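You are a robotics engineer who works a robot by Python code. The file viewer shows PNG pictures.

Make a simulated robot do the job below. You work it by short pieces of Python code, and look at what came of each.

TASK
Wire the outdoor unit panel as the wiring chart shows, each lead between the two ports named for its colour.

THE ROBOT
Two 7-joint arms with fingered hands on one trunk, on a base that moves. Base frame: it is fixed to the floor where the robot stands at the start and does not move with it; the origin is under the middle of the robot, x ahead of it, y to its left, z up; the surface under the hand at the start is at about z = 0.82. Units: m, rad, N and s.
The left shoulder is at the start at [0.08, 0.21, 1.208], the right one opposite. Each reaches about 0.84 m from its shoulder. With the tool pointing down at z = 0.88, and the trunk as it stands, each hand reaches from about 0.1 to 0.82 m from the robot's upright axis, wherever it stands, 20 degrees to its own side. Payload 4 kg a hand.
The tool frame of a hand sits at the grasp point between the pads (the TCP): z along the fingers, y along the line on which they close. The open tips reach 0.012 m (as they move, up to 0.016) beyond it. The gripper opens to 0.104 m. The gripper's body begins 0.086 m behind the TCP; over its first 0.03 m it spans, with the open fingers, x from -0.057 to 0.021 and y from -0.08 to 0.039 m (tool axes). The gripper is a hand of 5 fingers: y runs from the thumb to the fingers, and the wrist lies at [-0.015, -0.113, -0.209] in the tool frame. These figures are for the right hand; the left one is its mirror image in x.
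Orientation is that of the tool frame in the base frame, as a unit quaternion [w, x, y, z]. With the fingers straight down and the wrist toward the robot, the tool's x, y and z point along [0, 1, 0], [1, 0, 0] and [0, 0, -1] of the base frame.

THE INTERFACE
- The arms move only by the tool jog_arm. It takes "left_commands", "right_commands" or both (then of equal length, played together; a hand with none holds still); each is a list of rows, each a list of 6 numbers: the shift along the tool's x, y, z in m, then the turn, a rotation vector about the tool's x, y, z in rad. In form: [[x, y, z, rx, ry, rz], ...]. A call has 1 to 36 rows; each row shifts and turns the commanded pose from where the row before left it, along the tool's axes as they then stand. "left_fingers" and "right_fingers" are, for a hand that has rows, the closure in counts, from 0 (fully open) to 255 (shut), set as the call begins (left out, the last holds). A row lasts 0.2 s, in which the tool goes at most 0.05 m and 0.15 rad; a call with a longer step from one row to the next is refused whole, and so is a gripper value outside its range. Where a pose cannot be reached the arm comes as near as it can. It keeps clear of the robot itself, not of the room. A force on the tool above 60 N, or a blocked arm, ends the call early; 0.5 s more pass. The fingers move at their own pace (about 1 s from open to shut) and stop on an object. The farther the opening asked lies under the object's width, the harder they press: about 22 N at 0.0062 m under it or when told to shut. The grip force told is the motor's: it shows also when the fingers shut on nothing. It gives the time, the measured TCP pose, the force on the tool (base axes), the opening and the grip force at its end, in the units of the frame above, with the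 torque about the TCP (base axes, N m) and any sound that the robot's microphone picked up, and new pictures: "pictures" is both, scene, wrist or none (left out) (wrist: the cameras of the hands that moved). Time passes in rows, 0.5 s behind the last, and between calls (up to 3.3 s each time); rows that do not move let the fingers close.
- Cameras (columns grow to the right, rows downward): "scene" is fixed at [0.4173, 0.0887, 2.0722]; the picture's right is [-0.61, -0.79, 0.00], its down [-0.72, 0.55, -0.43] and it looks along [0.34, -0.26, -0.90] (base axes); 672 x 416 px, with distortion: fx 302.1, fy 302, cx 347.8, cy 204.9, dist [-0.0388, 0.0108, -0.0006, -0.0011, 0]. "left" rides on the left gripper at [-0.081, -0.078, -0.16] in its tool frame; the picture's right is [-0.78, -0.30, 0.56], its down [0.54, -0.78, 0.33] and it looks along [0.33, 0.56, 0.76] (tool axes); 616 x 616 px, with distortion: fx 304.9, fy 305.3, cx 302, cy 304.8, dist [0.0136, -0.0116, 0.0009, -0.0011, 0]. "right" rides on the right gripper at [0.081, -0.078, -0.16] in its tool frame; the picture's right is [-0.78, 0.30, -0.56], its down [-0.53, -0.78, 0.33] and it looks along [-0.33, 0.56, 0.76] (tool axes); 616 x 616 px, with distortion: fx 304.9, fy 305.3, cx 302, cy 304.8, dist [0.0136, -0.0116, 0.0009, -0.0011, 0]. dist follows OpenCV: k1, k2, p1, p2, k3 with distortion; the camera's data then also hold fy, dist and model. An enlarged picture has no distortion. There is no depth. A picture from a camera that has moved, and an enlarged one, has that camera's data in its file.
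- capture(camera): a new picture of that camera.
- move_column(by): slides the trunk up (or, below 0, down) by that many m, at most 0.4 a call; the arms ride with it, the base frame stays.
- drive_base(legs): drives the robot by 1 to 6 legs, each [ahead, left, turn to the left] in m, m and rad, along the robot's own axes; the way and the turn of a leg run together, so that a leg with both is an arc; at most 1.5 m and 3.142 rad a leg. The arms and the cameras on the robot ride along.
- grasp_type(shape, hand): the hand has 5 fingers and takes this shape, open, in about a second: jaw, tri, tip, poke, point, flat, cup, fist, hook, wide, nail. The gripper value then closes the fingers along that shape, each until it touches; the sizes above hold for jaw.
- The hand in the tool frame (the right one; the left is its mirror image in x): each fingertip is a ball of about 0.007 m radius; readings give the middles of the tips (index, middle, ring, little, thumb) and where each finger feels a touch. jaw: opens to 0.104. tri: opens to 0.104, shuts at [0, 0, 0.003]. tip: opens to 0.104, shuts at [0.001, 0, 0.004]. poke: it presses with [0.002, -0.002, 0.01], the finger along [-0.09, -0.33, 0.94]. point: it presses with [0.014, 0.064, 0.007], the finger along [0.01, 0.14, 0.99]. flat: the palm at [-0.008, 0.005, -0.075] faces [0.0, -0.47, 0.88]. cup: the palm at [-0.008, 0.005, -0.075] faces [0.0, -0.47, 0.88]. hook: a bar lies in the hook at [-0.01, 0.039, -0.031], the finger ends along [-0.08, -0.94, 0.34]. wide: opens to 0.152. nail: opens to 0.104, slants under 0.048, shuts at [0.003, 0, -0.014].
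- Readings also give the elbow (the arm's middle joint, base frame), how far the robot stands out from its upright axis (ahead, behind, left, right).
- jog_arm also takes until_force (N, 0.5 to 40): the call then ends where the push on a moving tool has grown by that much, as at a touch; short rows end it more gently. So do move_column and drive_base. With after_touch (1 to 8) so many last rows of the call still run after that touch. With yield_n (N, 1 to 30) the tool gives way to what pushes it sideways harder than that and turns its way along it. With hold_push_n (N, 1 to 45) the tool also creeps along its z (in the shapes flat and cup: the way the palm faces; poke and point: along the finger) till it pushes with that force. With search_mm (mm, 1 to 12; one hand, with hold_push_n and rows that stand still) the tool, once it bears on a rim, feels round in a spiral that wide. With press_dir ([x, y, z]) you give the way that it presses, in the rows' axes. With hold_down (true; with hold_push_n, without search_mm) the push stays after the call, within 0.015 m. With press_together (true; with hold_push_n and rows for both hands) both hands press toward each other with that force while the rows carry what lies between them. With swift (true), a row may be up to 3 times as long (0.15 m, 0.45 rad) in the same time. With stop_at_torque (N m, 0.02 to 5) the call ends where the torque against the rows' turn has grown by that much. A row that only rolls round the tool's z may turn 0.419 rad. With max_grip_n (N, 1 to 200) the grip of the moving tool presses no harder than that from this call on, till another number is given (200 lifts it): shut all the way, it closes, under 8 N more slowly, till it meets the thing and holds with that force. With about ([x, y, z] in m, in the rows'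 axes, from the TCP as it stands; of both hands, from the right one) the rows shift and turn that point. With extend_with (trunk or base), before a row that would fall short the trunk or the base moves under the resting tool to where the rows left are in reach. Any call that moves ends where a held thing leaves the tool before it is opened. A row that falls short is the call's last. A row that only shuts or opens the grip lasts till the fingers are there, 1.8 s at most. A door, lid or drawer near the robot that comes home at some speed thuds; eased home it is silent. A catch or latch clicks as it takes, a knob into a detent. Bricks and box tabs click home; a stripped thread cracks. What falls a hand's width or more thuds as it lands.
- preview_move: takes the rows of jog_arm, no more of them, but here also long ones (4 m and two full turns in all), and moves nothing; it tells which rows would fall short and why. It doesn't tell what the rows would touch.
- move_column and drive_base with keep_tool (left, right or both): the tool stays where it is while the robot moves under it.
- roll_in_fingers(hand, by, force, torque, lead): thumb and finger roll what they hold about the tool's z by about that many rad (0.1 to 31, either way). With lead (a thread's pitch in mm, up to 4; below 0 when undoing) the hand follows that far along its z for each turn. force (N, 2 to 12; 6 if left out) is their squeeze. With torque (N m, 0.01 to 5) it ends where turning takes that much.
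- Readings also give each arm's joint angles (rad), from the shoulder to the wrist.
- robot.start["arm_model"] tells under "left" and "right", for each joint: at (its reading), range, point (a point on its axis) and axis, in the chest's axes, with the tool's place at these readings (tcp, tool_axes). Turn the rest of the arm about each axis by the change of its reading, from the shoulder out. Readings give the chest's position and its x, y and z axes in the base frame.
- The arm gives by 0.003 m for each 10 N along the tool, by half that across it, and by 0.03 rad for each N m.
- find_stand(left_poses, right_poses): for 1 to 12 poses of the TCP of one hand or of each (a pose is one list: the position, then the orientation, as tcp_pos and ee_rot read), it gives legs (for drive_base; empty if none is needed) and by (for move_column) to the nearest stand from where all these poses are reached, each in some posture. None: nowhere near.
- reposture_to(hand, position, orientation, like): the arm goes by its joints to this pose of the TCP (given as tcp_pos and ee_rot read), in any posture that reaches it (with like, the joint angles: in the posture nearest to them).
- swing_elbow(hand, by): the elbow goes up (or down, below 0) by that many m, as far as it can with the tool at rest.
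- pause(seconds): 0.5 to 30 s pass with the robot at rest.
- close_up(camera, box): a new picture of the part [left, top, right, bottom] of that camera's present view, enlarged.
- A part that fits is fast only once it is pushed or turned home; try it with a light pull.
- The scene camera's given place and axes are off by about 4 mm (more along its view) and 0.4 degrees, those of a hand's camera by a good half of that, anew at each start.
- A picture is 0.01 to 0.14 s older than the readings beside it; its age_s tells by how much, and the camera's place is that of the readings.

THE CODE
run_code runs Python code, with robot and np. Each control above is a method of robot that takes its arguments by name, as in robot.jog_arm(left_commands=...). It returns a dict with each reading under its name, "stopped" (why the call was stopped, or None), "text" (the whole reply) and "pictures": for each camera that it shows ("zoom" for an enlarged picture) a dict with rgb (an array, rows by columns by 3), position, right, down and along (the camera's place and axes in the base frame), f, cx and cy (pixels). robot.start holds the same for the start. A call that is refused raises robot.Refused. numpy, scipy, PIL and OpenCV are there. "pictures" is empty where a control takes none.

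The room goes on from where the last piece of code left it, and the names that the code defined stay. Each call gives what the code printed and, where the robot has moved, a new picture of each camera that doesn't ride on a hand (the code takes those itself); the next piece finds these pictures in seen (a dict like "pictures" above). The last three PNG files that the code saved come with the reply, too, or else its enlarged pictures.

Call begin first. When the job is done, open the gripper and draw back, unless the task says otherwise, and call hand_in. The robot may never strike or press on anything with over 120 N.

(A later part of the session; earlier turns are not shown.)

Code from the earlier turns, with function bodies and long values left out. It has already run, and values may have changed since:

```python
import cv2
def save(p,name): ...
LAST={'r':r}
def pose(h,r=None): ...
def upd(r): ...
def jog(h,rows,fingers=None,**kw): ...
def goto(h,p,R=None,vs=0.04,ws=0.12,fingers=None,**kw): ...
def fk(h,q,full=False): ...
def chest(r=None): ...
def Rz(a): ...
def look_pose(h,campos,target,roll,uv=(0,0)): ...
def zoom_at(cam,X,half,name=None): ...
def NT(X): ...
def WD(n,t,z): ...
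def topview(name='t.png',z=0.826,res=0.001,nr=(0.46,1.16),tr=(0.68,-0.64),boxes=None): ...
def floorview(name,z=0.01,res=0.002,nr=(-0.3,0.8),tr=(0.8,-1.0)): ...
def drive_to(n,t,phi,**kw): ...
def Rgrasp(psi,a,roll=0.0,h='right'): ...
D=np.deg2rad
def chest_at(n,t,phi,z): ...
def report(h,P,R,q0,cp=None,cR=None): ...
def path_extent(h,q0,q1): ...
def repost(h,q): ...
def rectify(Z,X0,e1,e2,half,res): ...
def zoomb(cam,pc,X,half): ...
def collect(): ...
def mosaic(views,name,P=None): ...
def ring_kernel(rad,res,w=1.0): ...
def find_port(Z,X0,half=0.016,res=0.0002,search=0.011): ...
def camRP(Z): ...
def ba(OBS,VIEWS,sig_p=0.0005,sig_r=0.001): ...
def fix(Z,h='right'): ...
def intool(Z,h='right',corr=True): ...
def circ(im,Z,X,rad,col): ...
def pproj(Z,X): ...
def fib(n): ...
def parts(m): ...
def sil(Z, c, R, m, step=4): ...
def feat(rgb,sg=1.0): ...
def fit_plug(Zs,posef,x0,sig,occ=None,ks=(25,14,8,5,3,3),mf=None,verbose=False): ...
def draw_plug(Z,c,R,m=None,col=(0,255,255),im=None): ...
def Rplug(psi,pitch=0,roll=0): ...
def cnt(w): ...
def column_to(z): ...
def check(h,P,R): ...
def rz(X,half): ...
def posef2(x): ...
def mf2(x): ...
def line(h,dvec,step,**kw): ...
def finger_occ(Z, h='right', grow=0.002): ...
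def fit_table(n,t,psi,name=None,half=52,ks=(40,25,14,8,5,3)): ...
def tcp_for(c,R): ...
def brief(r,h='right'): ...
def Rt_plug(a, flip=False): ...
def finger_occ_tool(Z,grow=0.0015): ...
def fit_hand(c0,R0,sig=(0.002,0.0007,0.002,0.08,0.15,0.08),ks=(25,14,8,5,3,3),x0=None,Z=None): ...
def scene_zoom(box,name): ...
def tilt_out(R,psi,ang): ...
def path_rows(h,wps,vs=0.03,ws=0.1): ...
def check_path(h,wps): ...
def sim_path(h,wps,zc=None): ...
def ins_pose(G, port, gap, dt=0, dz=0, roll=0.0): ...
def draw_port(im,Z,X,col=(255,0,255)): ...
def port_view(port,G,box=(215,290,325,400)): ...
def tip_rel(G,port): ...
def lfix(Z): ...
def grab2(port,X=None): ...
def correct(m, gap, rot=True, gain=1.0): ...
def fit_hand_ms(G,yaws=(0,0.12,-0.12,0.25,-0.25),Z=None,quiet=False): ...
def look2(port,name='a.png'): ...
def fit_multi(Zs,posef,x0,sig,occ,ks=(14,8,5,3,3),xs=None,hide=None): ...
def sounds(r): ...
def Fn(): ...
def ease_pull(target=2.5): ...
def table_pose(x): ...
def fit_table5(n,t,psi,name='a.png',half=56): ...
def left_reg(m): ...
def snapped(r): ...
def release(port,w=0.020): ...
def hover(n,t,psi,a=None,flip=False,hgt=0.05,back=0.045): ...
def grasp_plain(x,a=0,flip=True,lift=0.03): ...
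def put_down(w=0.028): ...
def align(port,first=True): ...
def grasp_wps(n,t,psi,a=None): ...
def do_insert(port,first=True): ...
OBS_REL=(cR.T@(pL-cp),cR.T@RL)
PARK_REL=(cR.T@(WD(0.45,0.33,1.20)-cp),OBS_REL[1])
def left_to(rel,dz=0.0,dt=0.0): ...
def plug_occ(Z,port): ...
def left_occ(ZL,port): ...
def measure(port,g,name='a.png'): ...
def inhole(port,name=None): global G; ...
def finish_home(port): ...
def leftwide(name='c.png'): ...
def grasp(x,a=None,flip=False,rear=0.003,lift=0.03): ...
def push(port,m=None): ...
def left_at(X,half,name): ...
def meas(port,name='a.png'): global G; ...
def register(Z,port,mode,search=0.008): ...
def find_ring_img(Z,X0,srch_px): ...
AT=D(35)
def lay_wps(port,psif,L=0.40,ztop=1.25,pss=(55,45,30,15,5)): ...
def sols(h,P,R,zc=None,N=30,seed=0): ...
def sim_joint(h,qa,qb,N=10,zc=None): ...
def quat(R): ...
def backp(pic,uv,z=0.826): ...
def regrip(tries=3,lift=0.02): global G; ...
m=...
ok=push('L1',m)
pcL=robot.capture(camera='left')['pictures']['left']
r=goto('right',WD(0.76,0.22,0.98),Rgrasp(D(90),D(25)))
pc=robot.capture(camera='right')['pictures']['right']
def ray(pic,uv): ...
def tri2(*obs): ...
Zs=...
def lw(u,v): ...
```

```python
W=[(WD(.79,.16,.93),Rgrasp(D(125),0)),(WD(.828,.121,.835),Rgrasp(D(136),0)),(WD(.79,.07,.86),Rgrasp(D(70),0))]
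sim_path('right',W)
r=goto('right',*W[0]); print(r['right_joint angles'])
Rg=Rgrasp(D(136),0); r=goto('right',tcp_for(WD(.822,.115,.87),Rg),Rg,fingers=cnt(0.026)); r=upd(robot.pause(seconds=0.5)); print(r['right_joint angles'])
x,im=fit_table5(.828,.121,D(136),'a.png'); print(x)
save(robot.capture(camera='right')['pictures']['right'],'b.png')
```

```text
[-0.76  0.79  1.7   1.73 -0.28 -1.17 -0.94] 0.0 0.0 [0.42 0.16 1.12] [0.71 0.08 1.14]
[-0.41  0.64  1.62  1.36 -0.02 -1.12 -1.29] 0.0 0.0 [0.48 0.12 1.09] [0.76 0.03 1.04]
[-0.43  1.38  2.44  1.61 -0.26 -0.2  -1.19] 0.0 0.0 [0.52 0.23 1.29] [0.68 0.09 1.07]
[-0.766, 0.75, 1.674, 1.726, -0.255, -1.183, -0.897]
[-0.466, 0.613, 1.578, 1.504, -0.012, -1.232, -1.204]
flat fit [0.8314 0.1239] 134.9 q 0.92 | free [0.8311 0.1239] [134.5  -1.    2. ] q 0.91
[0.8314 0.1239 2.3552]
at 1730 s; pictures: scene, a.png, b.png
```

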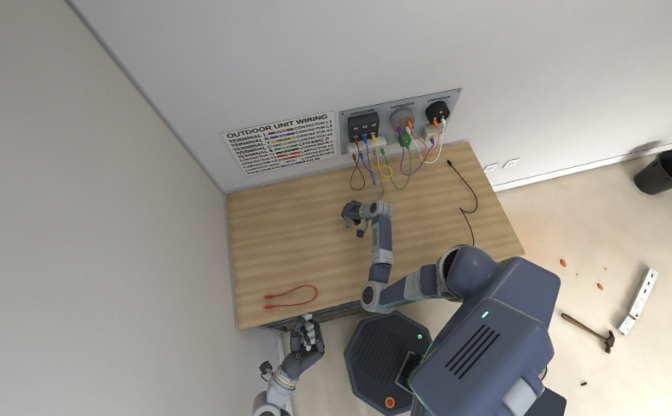

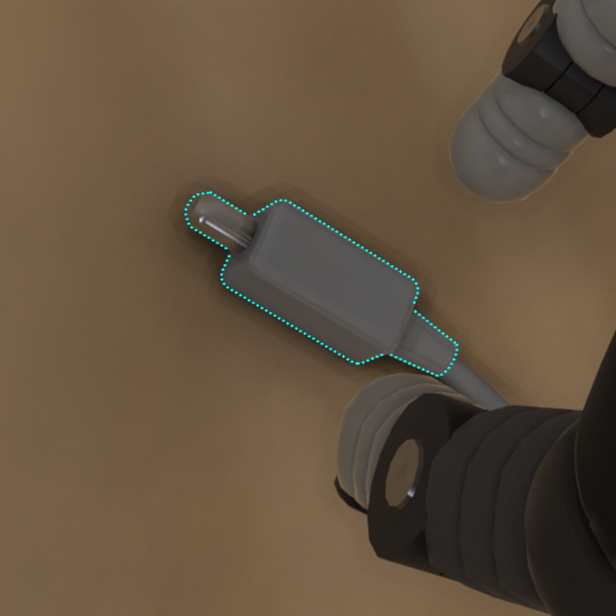

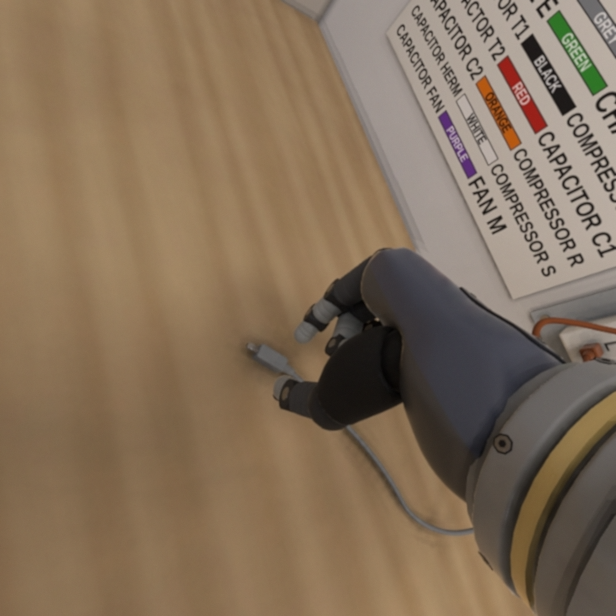

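```python
ok=grasp_plain(x,a=0,flip=False,lift=0.02); print(ok)
if ok:
    W=[(WD(.815,.10,.855),Rgrasp(D(110),0)),(WD(.80,.075,.855),Rgrasp(D(82),0))]
    if check_path('right',W):
        r=jog('right',path_rows('right',W,0.012,0.1)); print(r['right_joint angles'])
        put_down(0.026)
        r=hover(.80,.077,D(85),back=0.03)
        x,im=fit_table5(.80,.077,D(85),'b.png'); print(x)
        save(robot.capture(camera='right')['pictures']['right'],'c.png')
```

```text
STOPPED: stopped in row 8 (right hand): the force on the tool changed by as much as was asked; the commanded pose now lies on the row's line, as far along as the tool got
tcp [0.8321 0.124  0.8317] F [0.5 0.2 1.9] w 0.0257 gf 0.0 tips [0.0001, 0.02, 0.004] [0.0003, -0.0214, 0.0035] touch [[0.003, 0.0213, 0.0116], None, None, None, [0.0037, -0.0242, 0.0125]] []
tcp [0.8319 0.1236 0.8542] F [-0.   0.3  0. ] w 0.0065 gf 22.4 tips [0.0023, 0.0101, 0.0044] [-0.0012, -0.0096, 0.0024] touch [[0.0012, 0.0067, 0.0039], None, None, None, [0.0, -0.0055, 0.0034]] []
True
[-0.714, 0.955, 2.079, 1.6, -0.572, -0.574, -0.471]
STOPPED: stopped in row 9 (right hand): the force on the tool changed by as much as was asked; the commanded pose now lies on the row's line, as far along as the tool got
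tcp [0.8013 0.077  0.8321] F [ 0.  -0.8  1.4] w 0.0067 gf 21.8 tips [0.0005, 0.0094, 0.0033] [0.0016, -0.0101, 0.0024] touch [[0.0018, 0.0066, 0.0034], None, None, None, [0.002, -0.0061, 0.0027]] []
q [-0.449, 0.7, 2.121, 1.651, 0.293, -1.257, -0.805] elbow [0.48 0.14 1.11]
flat fit [0.8089 0.0628] 132.6 q 0.92 | free [0.8088 0.0627] [132.3  -0.8   1.6] q 0.92
[0.8089 0.0628 2.3136]
at 1749 s; pictures: scene, a.png, b.png, c.png
```

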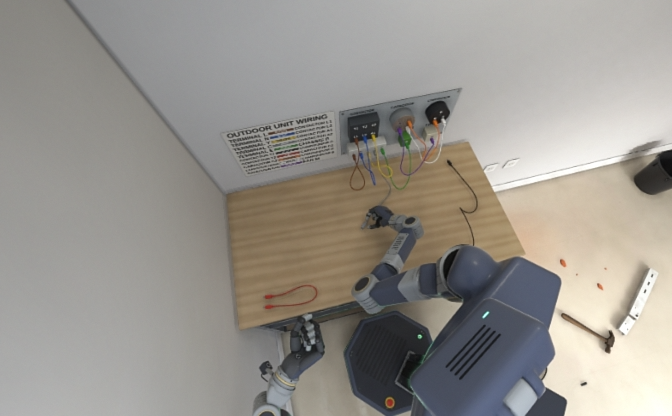

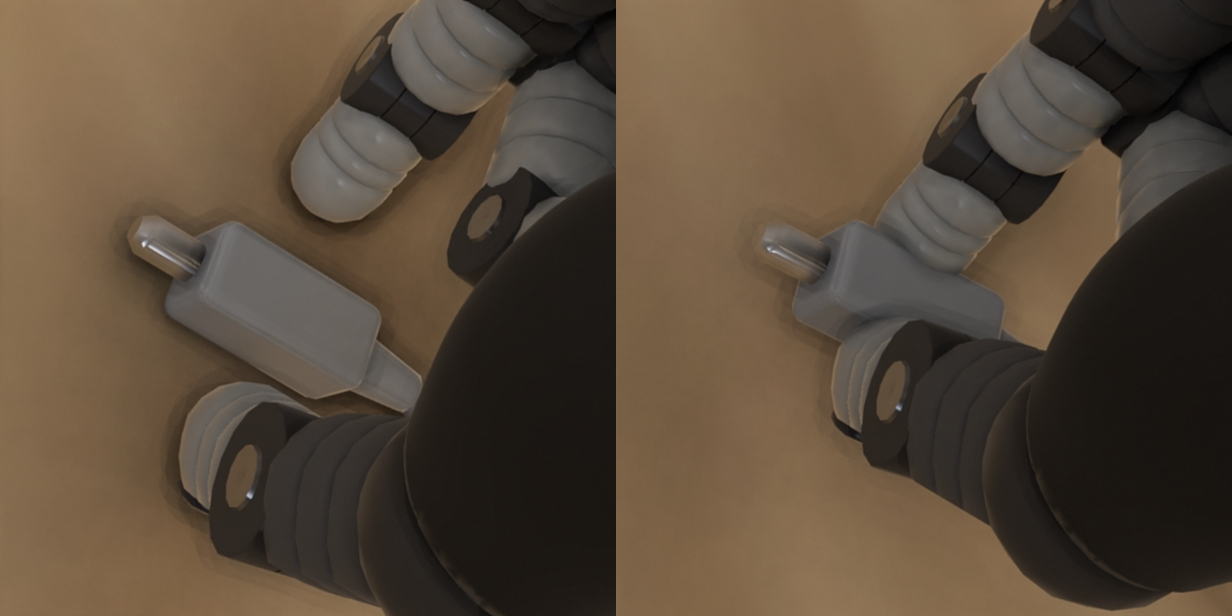

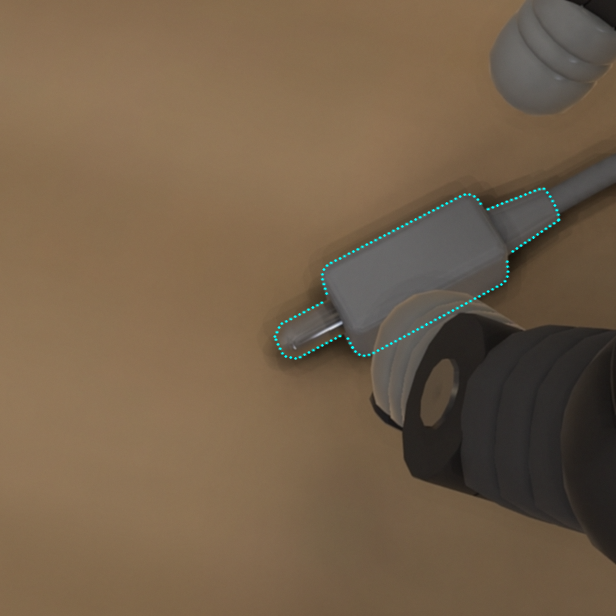

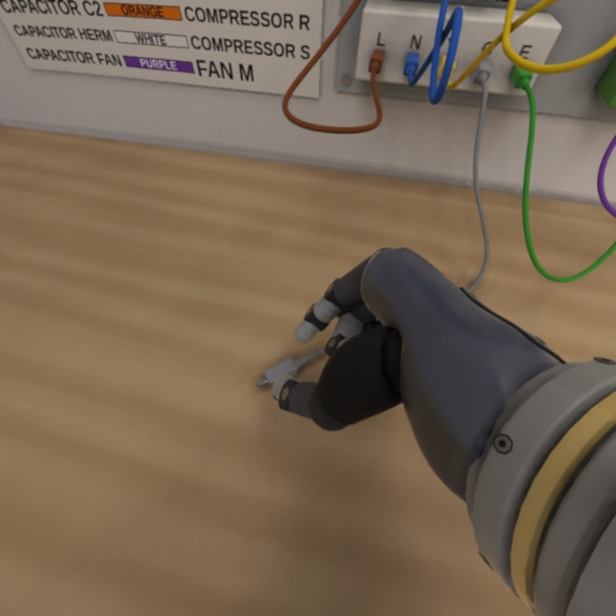

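```python
Rg=Rgrasp(x[2],AT)
W=[(tcp_for(WD(.78,.07,.865),Rgrasp(D(110),AT)),Rgrasp(D(110),AT)),(tcp_for(WD(.795,.068,.858),Rg),Rg)]
sim_path('right',W+grasp_wps(*x[:3])[1:])
if check_path('right',W):
    r=jog('right',path_rows('right',W,0.015,0.1)); print(r['right_joint angles'])
    G=grasp(x,lift=0.015); print(G is not None)
    if G is not None and LAST['r']['right_gripper_force']<18: print(regrip(lift=0.015))
    scene_zoom([330,110,430,230],'b.png')
```

```text
[-0.25  0.58  1.83  1.46  0.28 -1.51 -0.96] 0.0 0.0 [0.5  0.1  1.08] [ 0.72 -0.09  1.03]
[ 0.18  0.66  1.47  1.13  0.07 -1.68 -1.2 ] 0.0 0.0 [0.57 0.07 1.09] [ 0.8  -0.11  1.02]
[ 0.31  0.68  1.42  0.95  0.04 -1.59 -1.25] 0.0 0.0 [0.58 0.05 1.1 ] [ 0.82 -0.11  0.99]
[0.19, 0.581, 1.34, 1.143, 0.202, -1.679, -1.126]
STOPPED: stopped in row 6 (right hand): the force on the tool changed by as much as was asked; the commanded pose now lies on the row's line, as far along as the tool got
tcp [0.8132 0.0587 0.8316] F [0.2 0.4 1.4] w 0.0253 gf 0.0 tips [0.0, 0.0202, 0.004] [-0.0003, -0.0207, 0.003] touch [[-0.0048, 0.0221, 0.0118], None, None, None, [-0.005, -0.0224, 0.0117]] []
before closing: ahead of pinch 5.5 side -2.6 dpsi 0.0 q 0.91
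tcp [0.8125 0.0585 0.8486] F [-0.1 -0.6 -0.5] w 0.0054 gf 21.9 tips [0.0013, 0.0096, 0.0037] [0.0001, -0.0114, 0.0028] touch [[0.0017, 0.0043, 0.0043], None, None, None, [0.0001, -0.0058, 0.0035]] []
hand: c [ 2.9 -0.3  8.5] roll,pitch(dn),yaw [1.5 1.4 5. ] q 0.91
True
at 1761 s; pictures: scene, a.png, b.png
```

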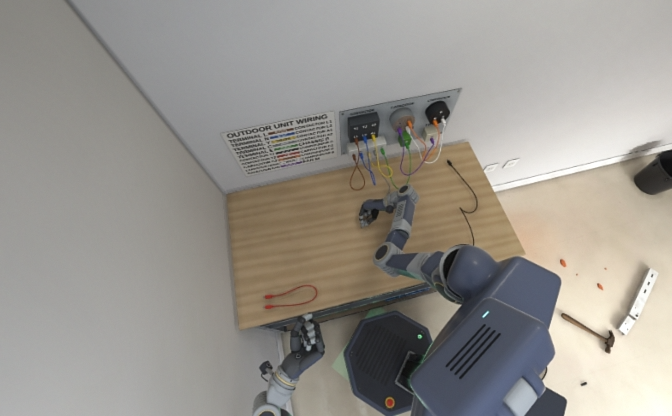

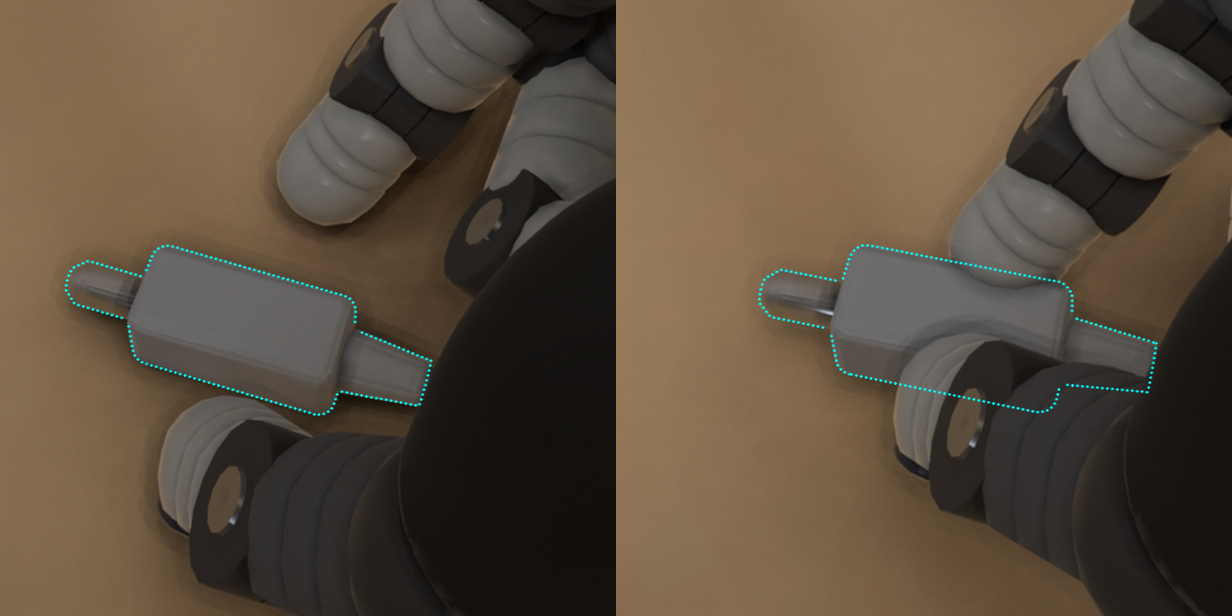

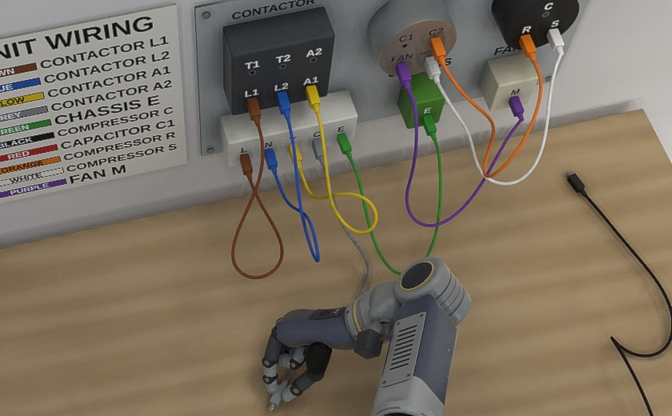

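```python
W=[(WD(.795,.04,.88),Rgrasp(D(105),AT)),(WD(.80,.02,.98),Rgrasp(D(75),AT)),(WD(.85,-.01,1.085),Rgrasp(D(45),AT)),(WD(.93,-.035,1.14),Rgrasp(D(15),AT)),(WD(1.02,-.047,1.128),Rgrasp(0,AT))]
sim_path('right',W)
if check_path('right',W):
    r=jog('right',path_rows('right',W[:3],0.015,0.1),until_force=4); brief(r); print(r['right_joint angles'])
    scene_zoom([330,110,430,230],'a.png')
    save(robot.capture(camera='right')['pictures']['right'],'b.png')
```

```text
[-0.14  0.66  1.86  1.49  0.19 -1.54 -1.  ] 0.0 0.0 [0.53 0.11 1.1 ] [ 0.72 -0.12  1.04]
[-0.37  0.98  2.07  1.98  0.04 -1.37 -0.72] 0.0 0.0 [0.52 0.19 1.17] [ 0.66 -0.08  1.14]
[-0.41  1.42  1.86  2.11 -0.51 -0.91 -0.3 ] 0.0 0.0 [0.52 0.23 1.29] [ 0.68 -0.02  1.25]
[-0.34  1.32  1.46  1.74 -1.42 -0.86  0.97] 0.0 0.0 [0.53 0.22 1.25] [0.77 0.04 1.3 ]
[-0.03  1.28  1.28  1.19 -1.73 -1.04  1.6 ] 0.0 0.0 [0.61 0.17 1.24] [0.89 0.07 1.29]
tcp [ 0.8494 -0.0099  1.0844] F [ 0.3 -0.1 -0.3] w 0.0049 gf 21.9 tips [0.0013, 0.0096, 0.0037] [0.0009, -0.0113, 0.0029] touch [[0.001, 0.0044, 0.0036], None, None, None, [0.0008, -0.007, 0.0032]] []
[-0.457, 1.197, 1.742, 2.122, -0.513, -1.037, -0.07]
at 1772 s; pictures: scene, a.png, b.png
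```

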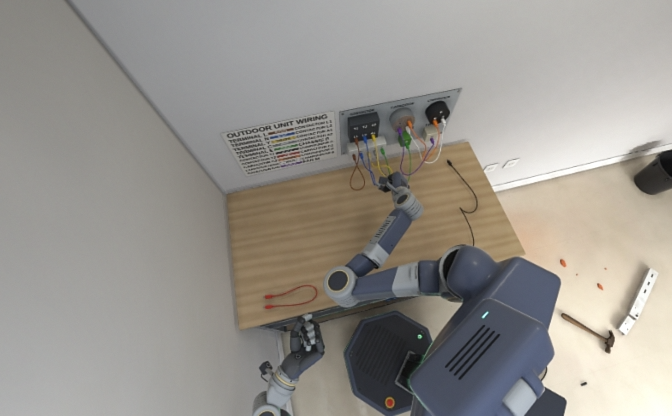

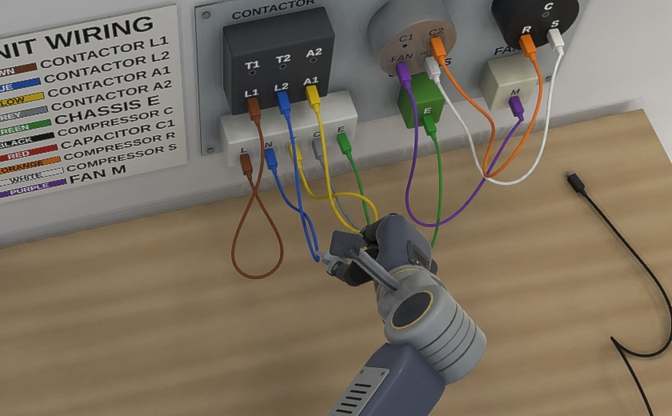

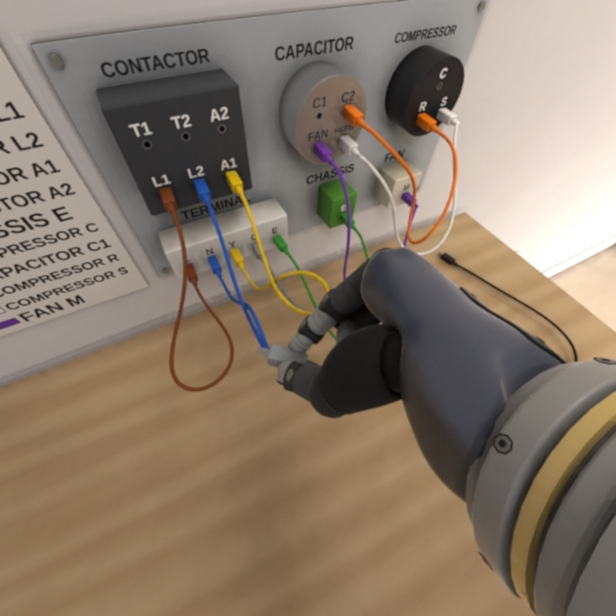

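```python
r=jog('right',path_rows('right',W[3:],0.015,0.1),until_force=4); brief(r); print(r['right_joint angles'])
r=upd(robot.move_column(by=1.29-chest()[0][2],keep_tool='right')); print(chest()[0][2],r['right_joint angles'])
left_to(OBS_REL,dz=0.06)
leftwide('c.png')
save(robot.capture(camera='right')['pictures']['right'],'b.png')
```

```text
tcp [ 1.021  -0.0487  1.1281] F [0.2 0.1 0.2] w 0.0049 gf 21.9 tips [0.0013, 0.0096, 0.0037] [0.0009, -0.0113, 0.0029] touch [[0.0006, 0.0051, 0.0041], None, None, None, [0.002, -0.0067, 0.0034]] []
[-0.061, 1.391, 1.456, 1.206, -1.911, -0.925, 1.623]
1.2902 [-0.061, 1.475, 1.421, 1.216, -1.944, -0.976, 1.573]
left at [0.805 0.311 1.222] elbow [0.32 0.42 1.13] [-0.098, 1.068, -0.857, 0.759, -0.625, 0.955, -0.845]
at 1787 s; pictures: scene, c.png, b.png
```

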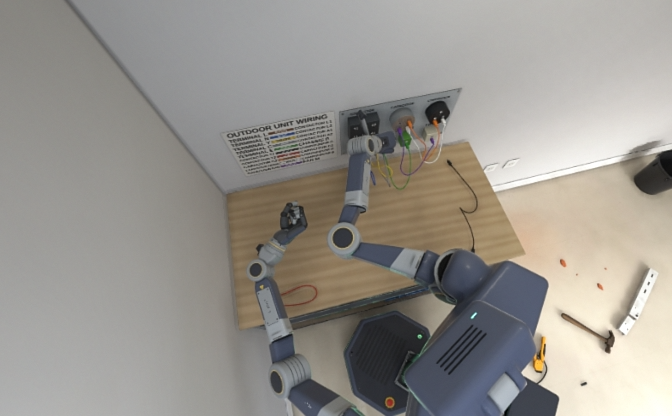

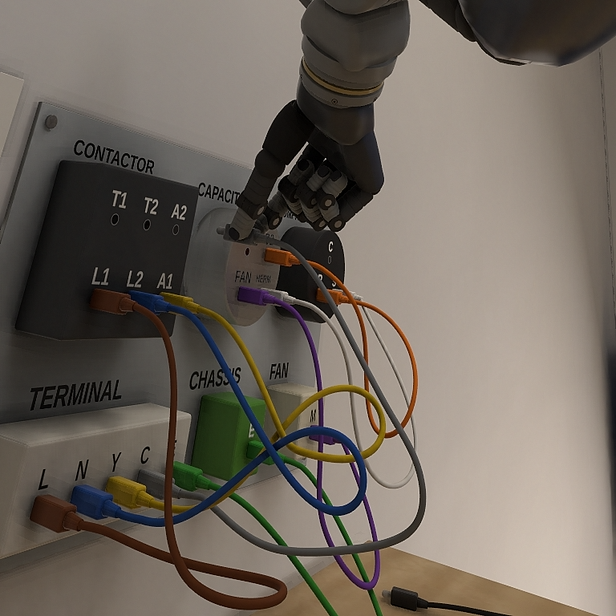

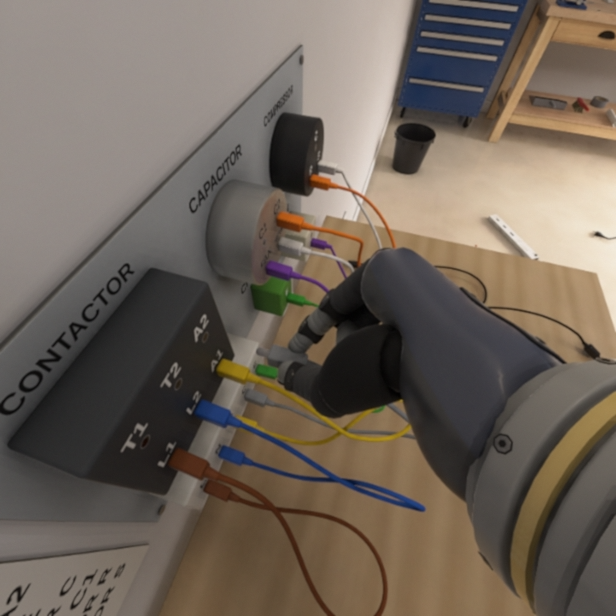

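```python
m=align('A2')
if m is not None: save(m['im'],'b.png')
```

```text
Traceback (most recent call last):
  File "code72", line 8, in align
    m=meas(port);
  File "code106", line 5, in meas
    m=measure(port,g,name)
  File "code91", line 16, in measure
    ZR,sR,eR=register(ZR,port,'shift',0.006); ZL0=ZL; ZL,sL,eL=register(ZL,REGL.get(port,port),'rot',0.006)
             ~~~~~~~~^^^^^^^^^^^^^^^^^^^^^^^
  File "code107", line 21, in register
    _,d1=ray({k:Z[k] for k in ('f','cx','cy','right','down','along','position')},*uv)
         ~~~^^^^^^^^^^^^^^^^^^^^^^^^^^^^^^^^^^^^^^^^^^^^^^^^^^^^^^^^^^^^^^^^^^^^^^^^^
TypeError: ray() takes 2 positional arguments but 3 were given
at 1789 s; pictures: scene, 2800_zoom.png, 2801_zoom.png, 2803_zoom.png
```

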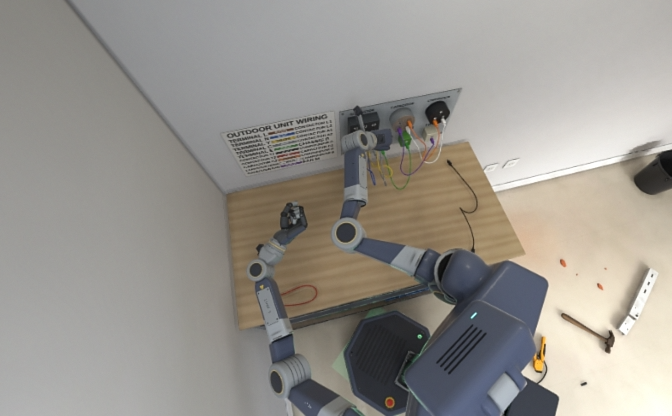

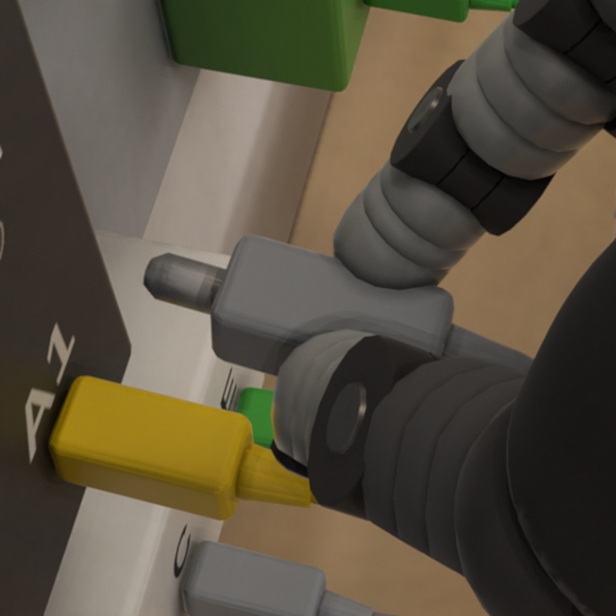

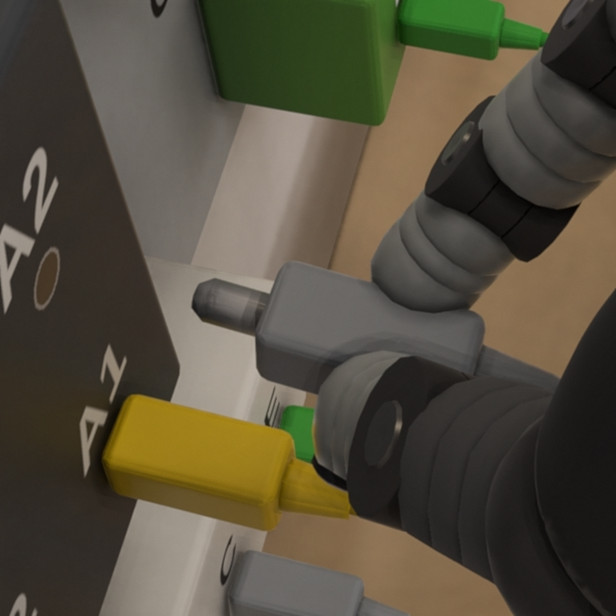

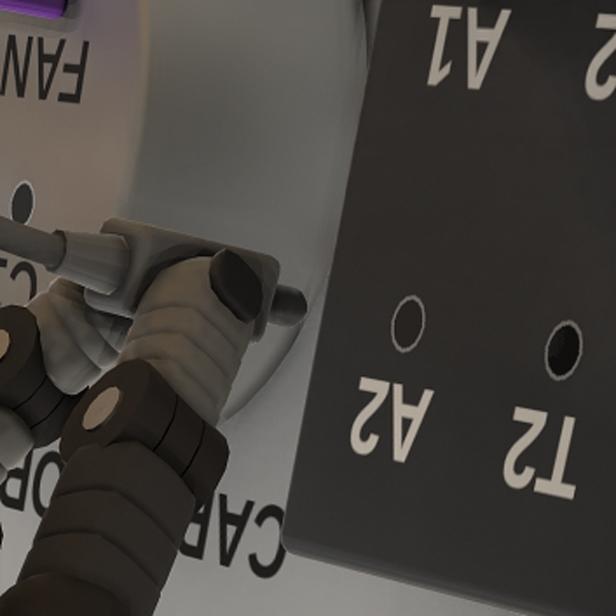

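```python
def ray(p,u,v=None):
    if v is None: u,v=u
    f=p['f']; fy=p.get('fy',f)
    if 'dist' in p and p['dist'] is not None:
        K=np.array([[f,0,p['cx']],[0,fy,p['cy']],[0,0,1]])
        x,y=cv2.undistortPoints(np.array([[[u,v]]],float),K,np.array(p['dist'],float))[0,0]
    else:
        x,y=(u-p['cx'])/f,(v-p['cy'])/fy
    d=x*np.array(p['right'])+y*np.array(p['down'])+np.array(p['along'])
    return np.array(p['position'],float),d/np.linalg.norm(d)
m=align('A2',first=False)
if m is not None: save(m['im'],'b.png')
```

```text
A2 tip n,t,z [-18.3  -1.5  -0.1] yaw,pitch [-3.4  4.7] q 0.79 ringR 1.00/1.1 ringL 1.00/0.6 c_tool [ 3.5 -0.1  8.6]
A2 tip n,t,z [-7.5 -0.7  0.5] yaw,pitch [-0.1  0.1] q 0.84 ringR 0.97/1.3 ringL 1.00/0.1 c_tool [3.2 0.2 9.4]
A2 tip n,t,z [-4.5  0.8 -0.4] yaw,pitch [0.3 0.2] q 0.74 ringR 0.99/0.5 ringL 1.00/0.1 c_tool [ 3.6 -0.2  8.6]
A2 tip n,t,z [-4.5  0.8 -0.5] yaw,pitch [0.2 0.2] q 0.78 ringR 1.00/0.6 ringL 1.00/0.0 c_tool [ 3.5 -0.1  8.6]
A2 tip n,t,z [-4.8  0.1  0.2] yaw,pitch [-0.3 -0. ] q 0.80 ringR 0.99/0.7 ringL 1.00/0.1 c_tool [ 3.7 -0.3  8.3]
at 1795 s; pictures: scene, a.png, b.png
```

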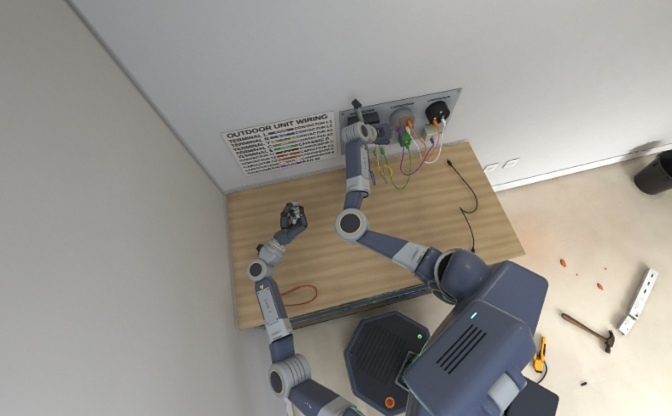

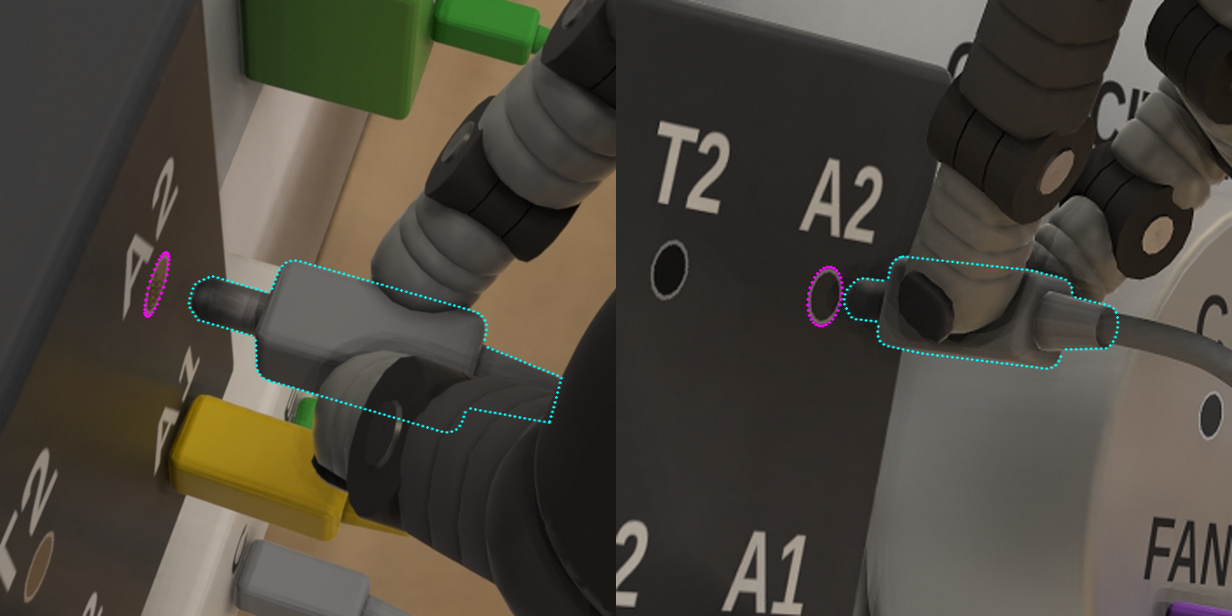

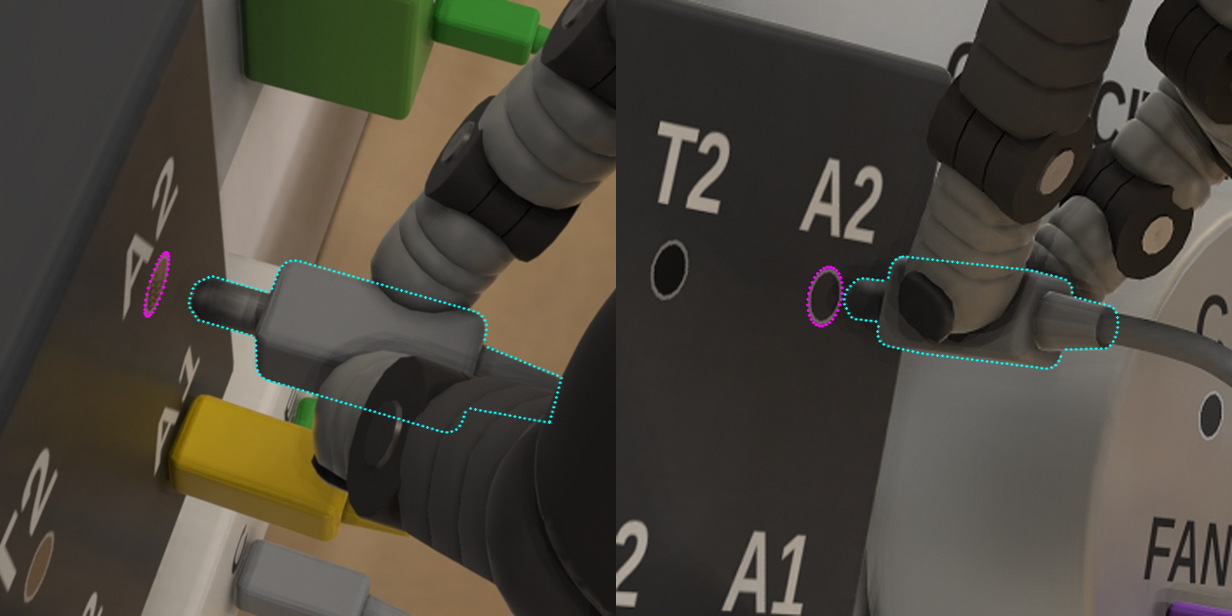

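```python
ok=push('A2',m); print(ok)
if ok: release('A2',w=0.018)
```

```text
depth 0.0 lat -0.6 0.3 yaw,pitch,roll [ 0.1 -1.8  1.2] q 0.90 F [-0.3 -0.3  0.3] gf 22.4 []
 depth 2.2 lat -0.7 -0.1 yaw,pitch,roll [ 2.8 -1.6  0.1] q 0.86 F [-2.8  0.7 -0.9] gf 22.8 []
 depth 2.7 lat 0.3 0.7 yaw,pitch,roll [ 3.4 -0.9 -0.8] q 0.94 F [-4.9 -0.7  1.5] gf 21.8 []
 depth 4.5 lat -0.2 0.9 yaw,pitch,roll [ 3.  -2.8 -0.6] q 0.94 F [-8.7 -1.2  1.2] gf 22.0 []
 depth 5.1 lat 0.0 0.3 yaw,pitch,roll [ 1.6 -2.1 -0.5] q 0.91 F [-10.7  -2.4   2.5] gf 22.1 []
 SNAP [-10.9  -2.    0.5]
 home F [-11.8  -1.1   0.9]
True
pull F [ 2.4 -1.6  1.4] steps 3 tcp [ 1.0702 -0.047   1.1257]
tcp [ 1.0709 -0.0462  1.1257] F [ 0.1 -0.3  0.2] w 0.019 gf 0.0 tips [-0.0006, 0.0165, 0.0037] [0.0003, -0.0173, 0.0027] touch None []
pulled back mm 4.3 []
at 1815 s; pictures: scene, a.png
```

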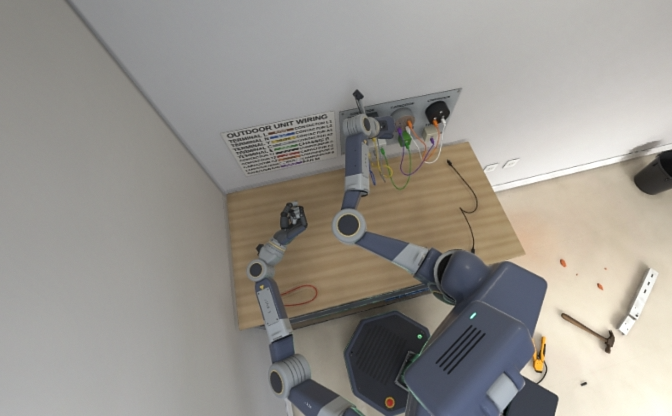

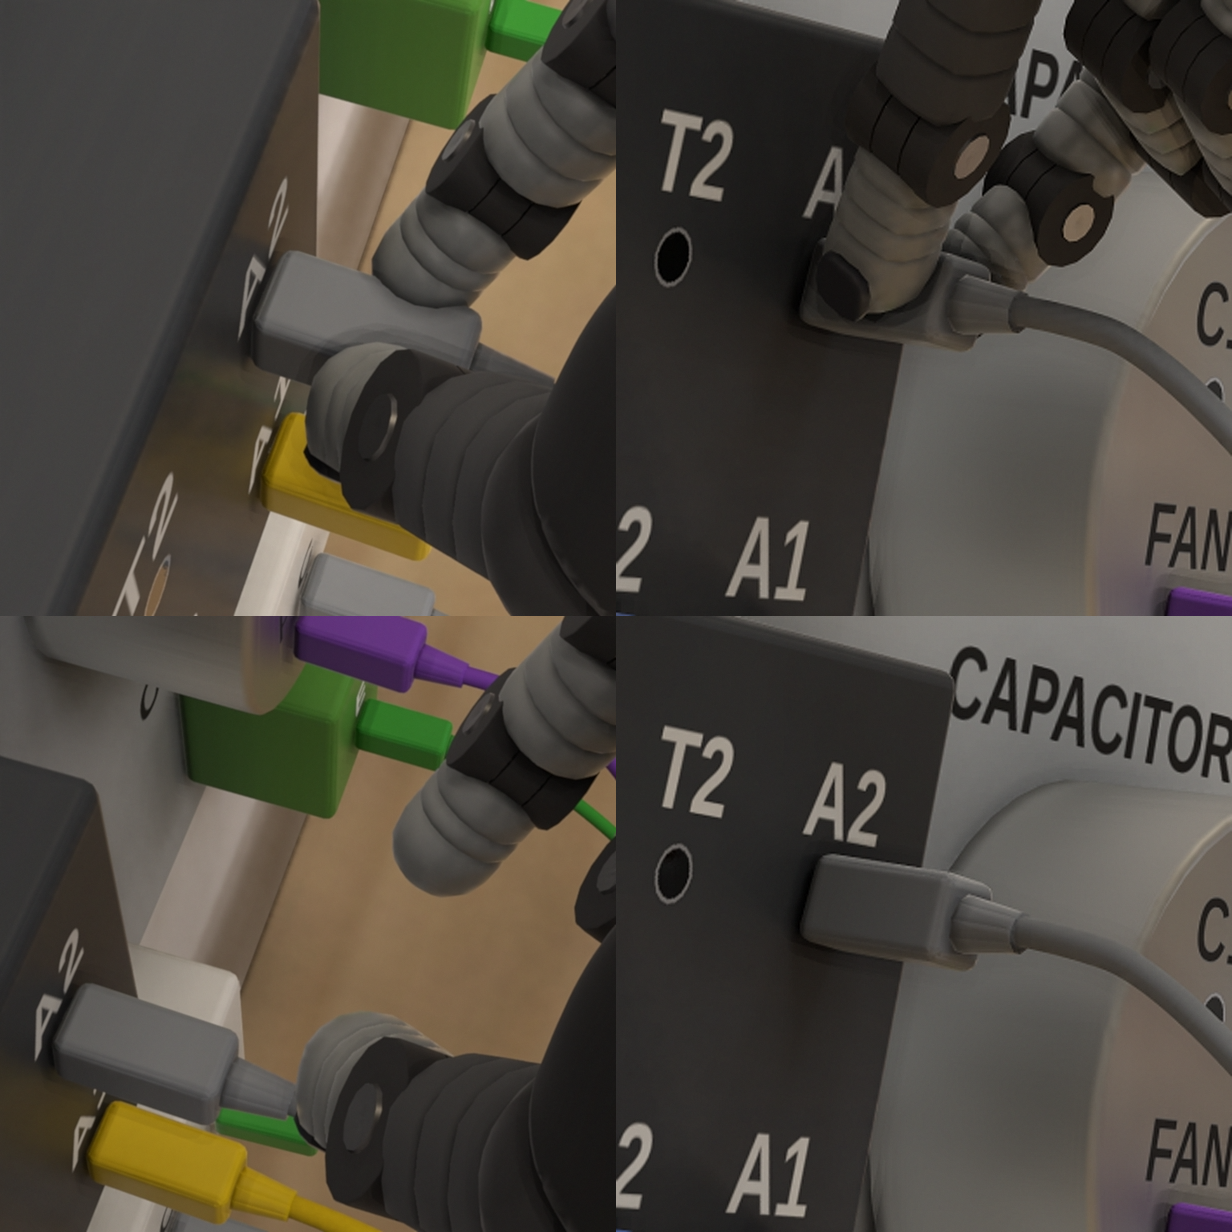

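```python
r=goto('right',WD(0.96,-0.03,1.23),Rgrasp(D(10),D(35)),vs=0.025)
leftwide('c.png')
left_to(PARK_REL)
r=upd(robot.move_column(by=1.38-chest()[0][2],keep_tool='right'))
W=[(WD(.82,.18,1.15),Rgrasp(D(55),AT)),(WD(.70,.38,1.0),Rgrasp(D(85),AT))]+grasp_wps(.606,.515,D(90))
sim_path('right',W); print(check_path('right',W))
cp,cR=chest(); _,_,pts=fk('left',np.array(LAST['r']['left_joint angles']),True); print([NT(cp+cR@p).round(2) for p in pts])
o=topview('t.png',nr=(0.48,0.75),tr=(0.66,0.25),res=0.0005)
```

```text
left at [0.449 0.331 1.241] elbow [0.03 0.35 1.03] [1.395, 0.541, -1.408, 2.03, -0.897, 1.241, -0.316]
[-0.95  1.19  1.6   1.97 -0.96 -0.87  0.52] 0.0 0.0 [0.37 0.22 1.27] [0.65 0.14 1.31]
[-1.28  0.94  1.77  1.53 -0.72 -0.55  0.58] 0.0 0.0 [0.3  0.15 1.21] [0.58 0.26 1.16]
[-1.26  0.71  1.47  0.95 -1.42 -0.42  1.68] 0.0 0.001 [0.32 0.11 1.15] [0.49 0.34 1.05]
[-0.84  0.74  0.99  0.37 -1.89 -0.5   2.39] 0.0 0.0 [0.4  0.14 1.15] [0.49 0.38 0.99]
True
[array([0.13, 0.24, 1.45]), array([0.13, 0.24, 1.38]), array([0.11, 0.28, 1.3 ]), array([0.03, 0.36, 1.12]), array([0.1 , 0.38, 1.18]), array([0.26, 0.47, 1.27]), array([0.31, 0.42, 1.29])]
at 1823 s; pictures: scene, c.png, t.png
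```

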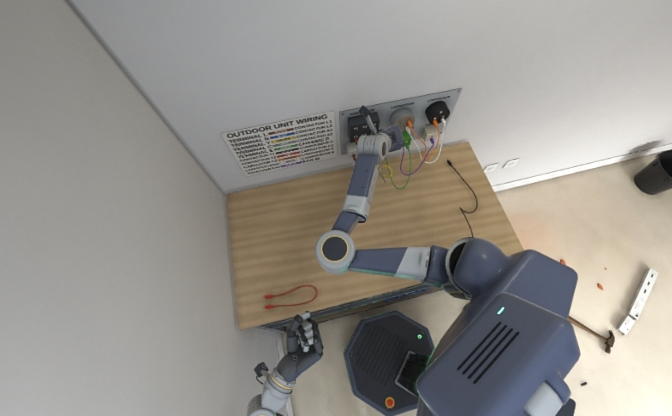

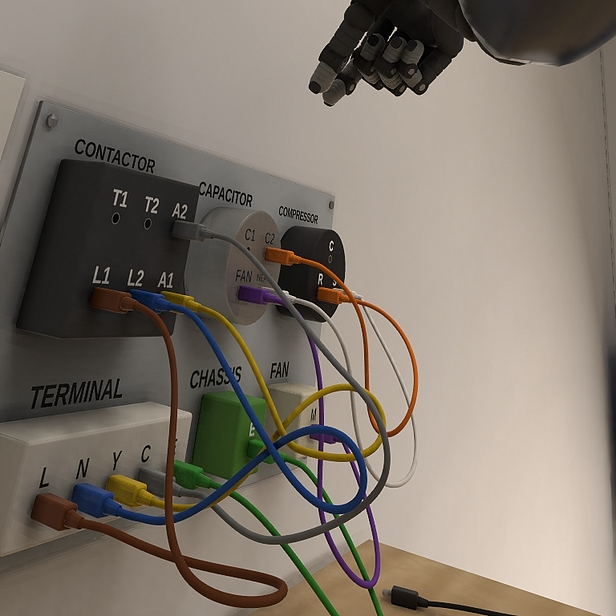

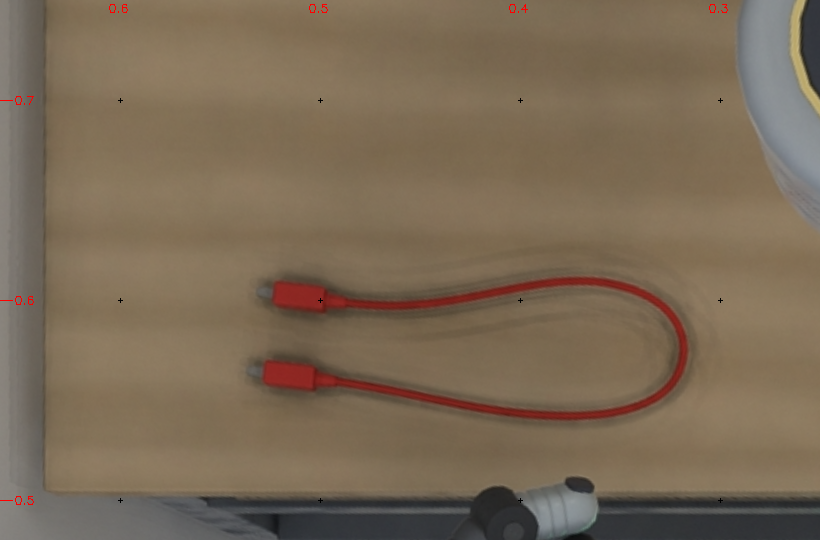

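```python
r=goto('right',WD(.88,.10,1.18),Rgrasp(D(40),AT))
r=upd(robot.swing_elbow(hand='right',by=-0.12)); print(r['right_joint angles'],NT(r['right_elbow']).round(2))
r=goto('right',*W[0]); print(r['right_joint angles'],NT(r['right_elbow']).round(2))
r=goto('right',*W[1]); print(r['right_joint angles'],NT(r['right_elbow']).round(2))
r=upd(robot.move_column(by=1.33-chest()[0][2],keep_tool='right')); print(chest()[0][2],r['right_joint angles'],NT(r['right_elbow']).round(2))
r=hover(.604,.512,D(85),back=0.03)
x,im=fit_table5(.604,.512,D(85),'b.png'); print(x)
```

```text
[-0.668, 1.22, 1.461, 1.909, -1.101, -0.939, 0.644] [0.44 0.23 1.28]
[-0.951, 1.1, 1.557, 1.981, -0.92, -0.929, 0.581] [0.37 0.21 1.25]
[-1.302, 0.881, 1.714, 1.534, -0.749, -0.586, 0.686] [0.3  0.14 1.19]
1.3348 [-1.297, 0.962, 1.66, 1.634, -0.791, -0.689, 0.637] [0.29 0.15 1.16]
q [-1.307, 0.902, 1.667, 1.026, -1.676, -0.436, 1.726] elbow [0.3  0.14 1.15]
flat fit [0.6116 0.5116] 82.3 q 0.95 | free [0.6116 0.5116] [82.1 -0.6 -0.5] q 0.95
[0.6116 0.5116 1.4366]
at 1832 s; pictures: scene, b.png
```

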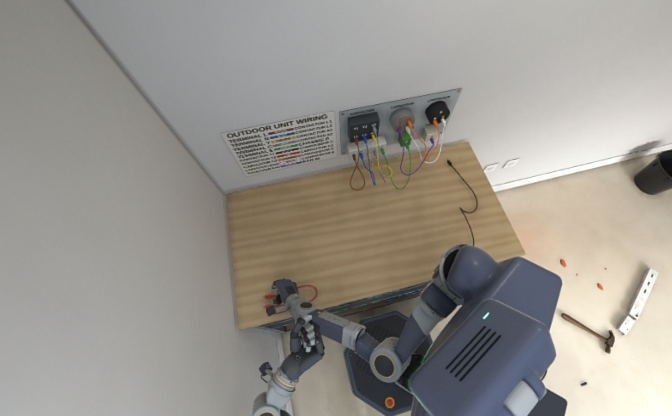

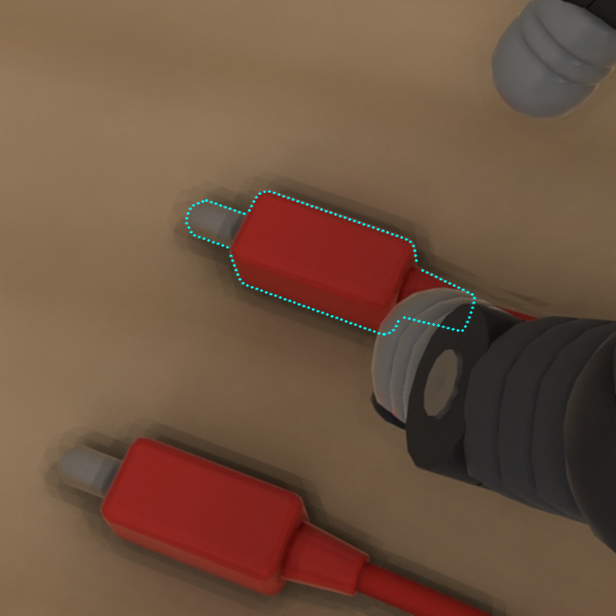

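```python
jog('right',[[0]*6]*3,fingers=cnt(0.022))
ok=check_path('right',grasp_wps(*x[:3])[1:]); print(ok)
G=grasp(x,lift=0.03); print(G is not None)
if G is not None and LAST['r']['right_gripper_force']<18: print('weak grip')
```

```text
True
STOPPED: stopped in row 7 (right hand): the force on the tool changed by as much as was asked; the commanded pose now lies on the row's line, as far along as the tool got
tcp [0.6116 0.5069 0.832 ] F [-0.2 -1.   2.5] w 0.0232 gf 0.1 tips [0.0013, 0.0182, 0.003] [0.0001, -0.0191, 0.0031] touch [None, None, None, None, [-0.0066, -0.0211, 0.0113]] []
before closing: ahead of pinch 3.4 side -0.3 dpsi 0.0 q 0.91
tcp [0.611  0.5086 0.8632] F [ 0.1 -0.6  1.1] w 0.006 gf 22.0 tips [0.0008, 0.0077, 0.0037] [0.0008, -0.0121, 0.0029] touch [[0.0011, 0.0038, 0.0043], None, None, None, [0.0008, -0.0076, 0.0031]] []
hand: c [ 0.9 -0.2  9.1] roll,pitch(dn),yaw [ 1.8 -1.7  2.6] q 0.88
True
at 1843 s; pictures: scene, a.png
```

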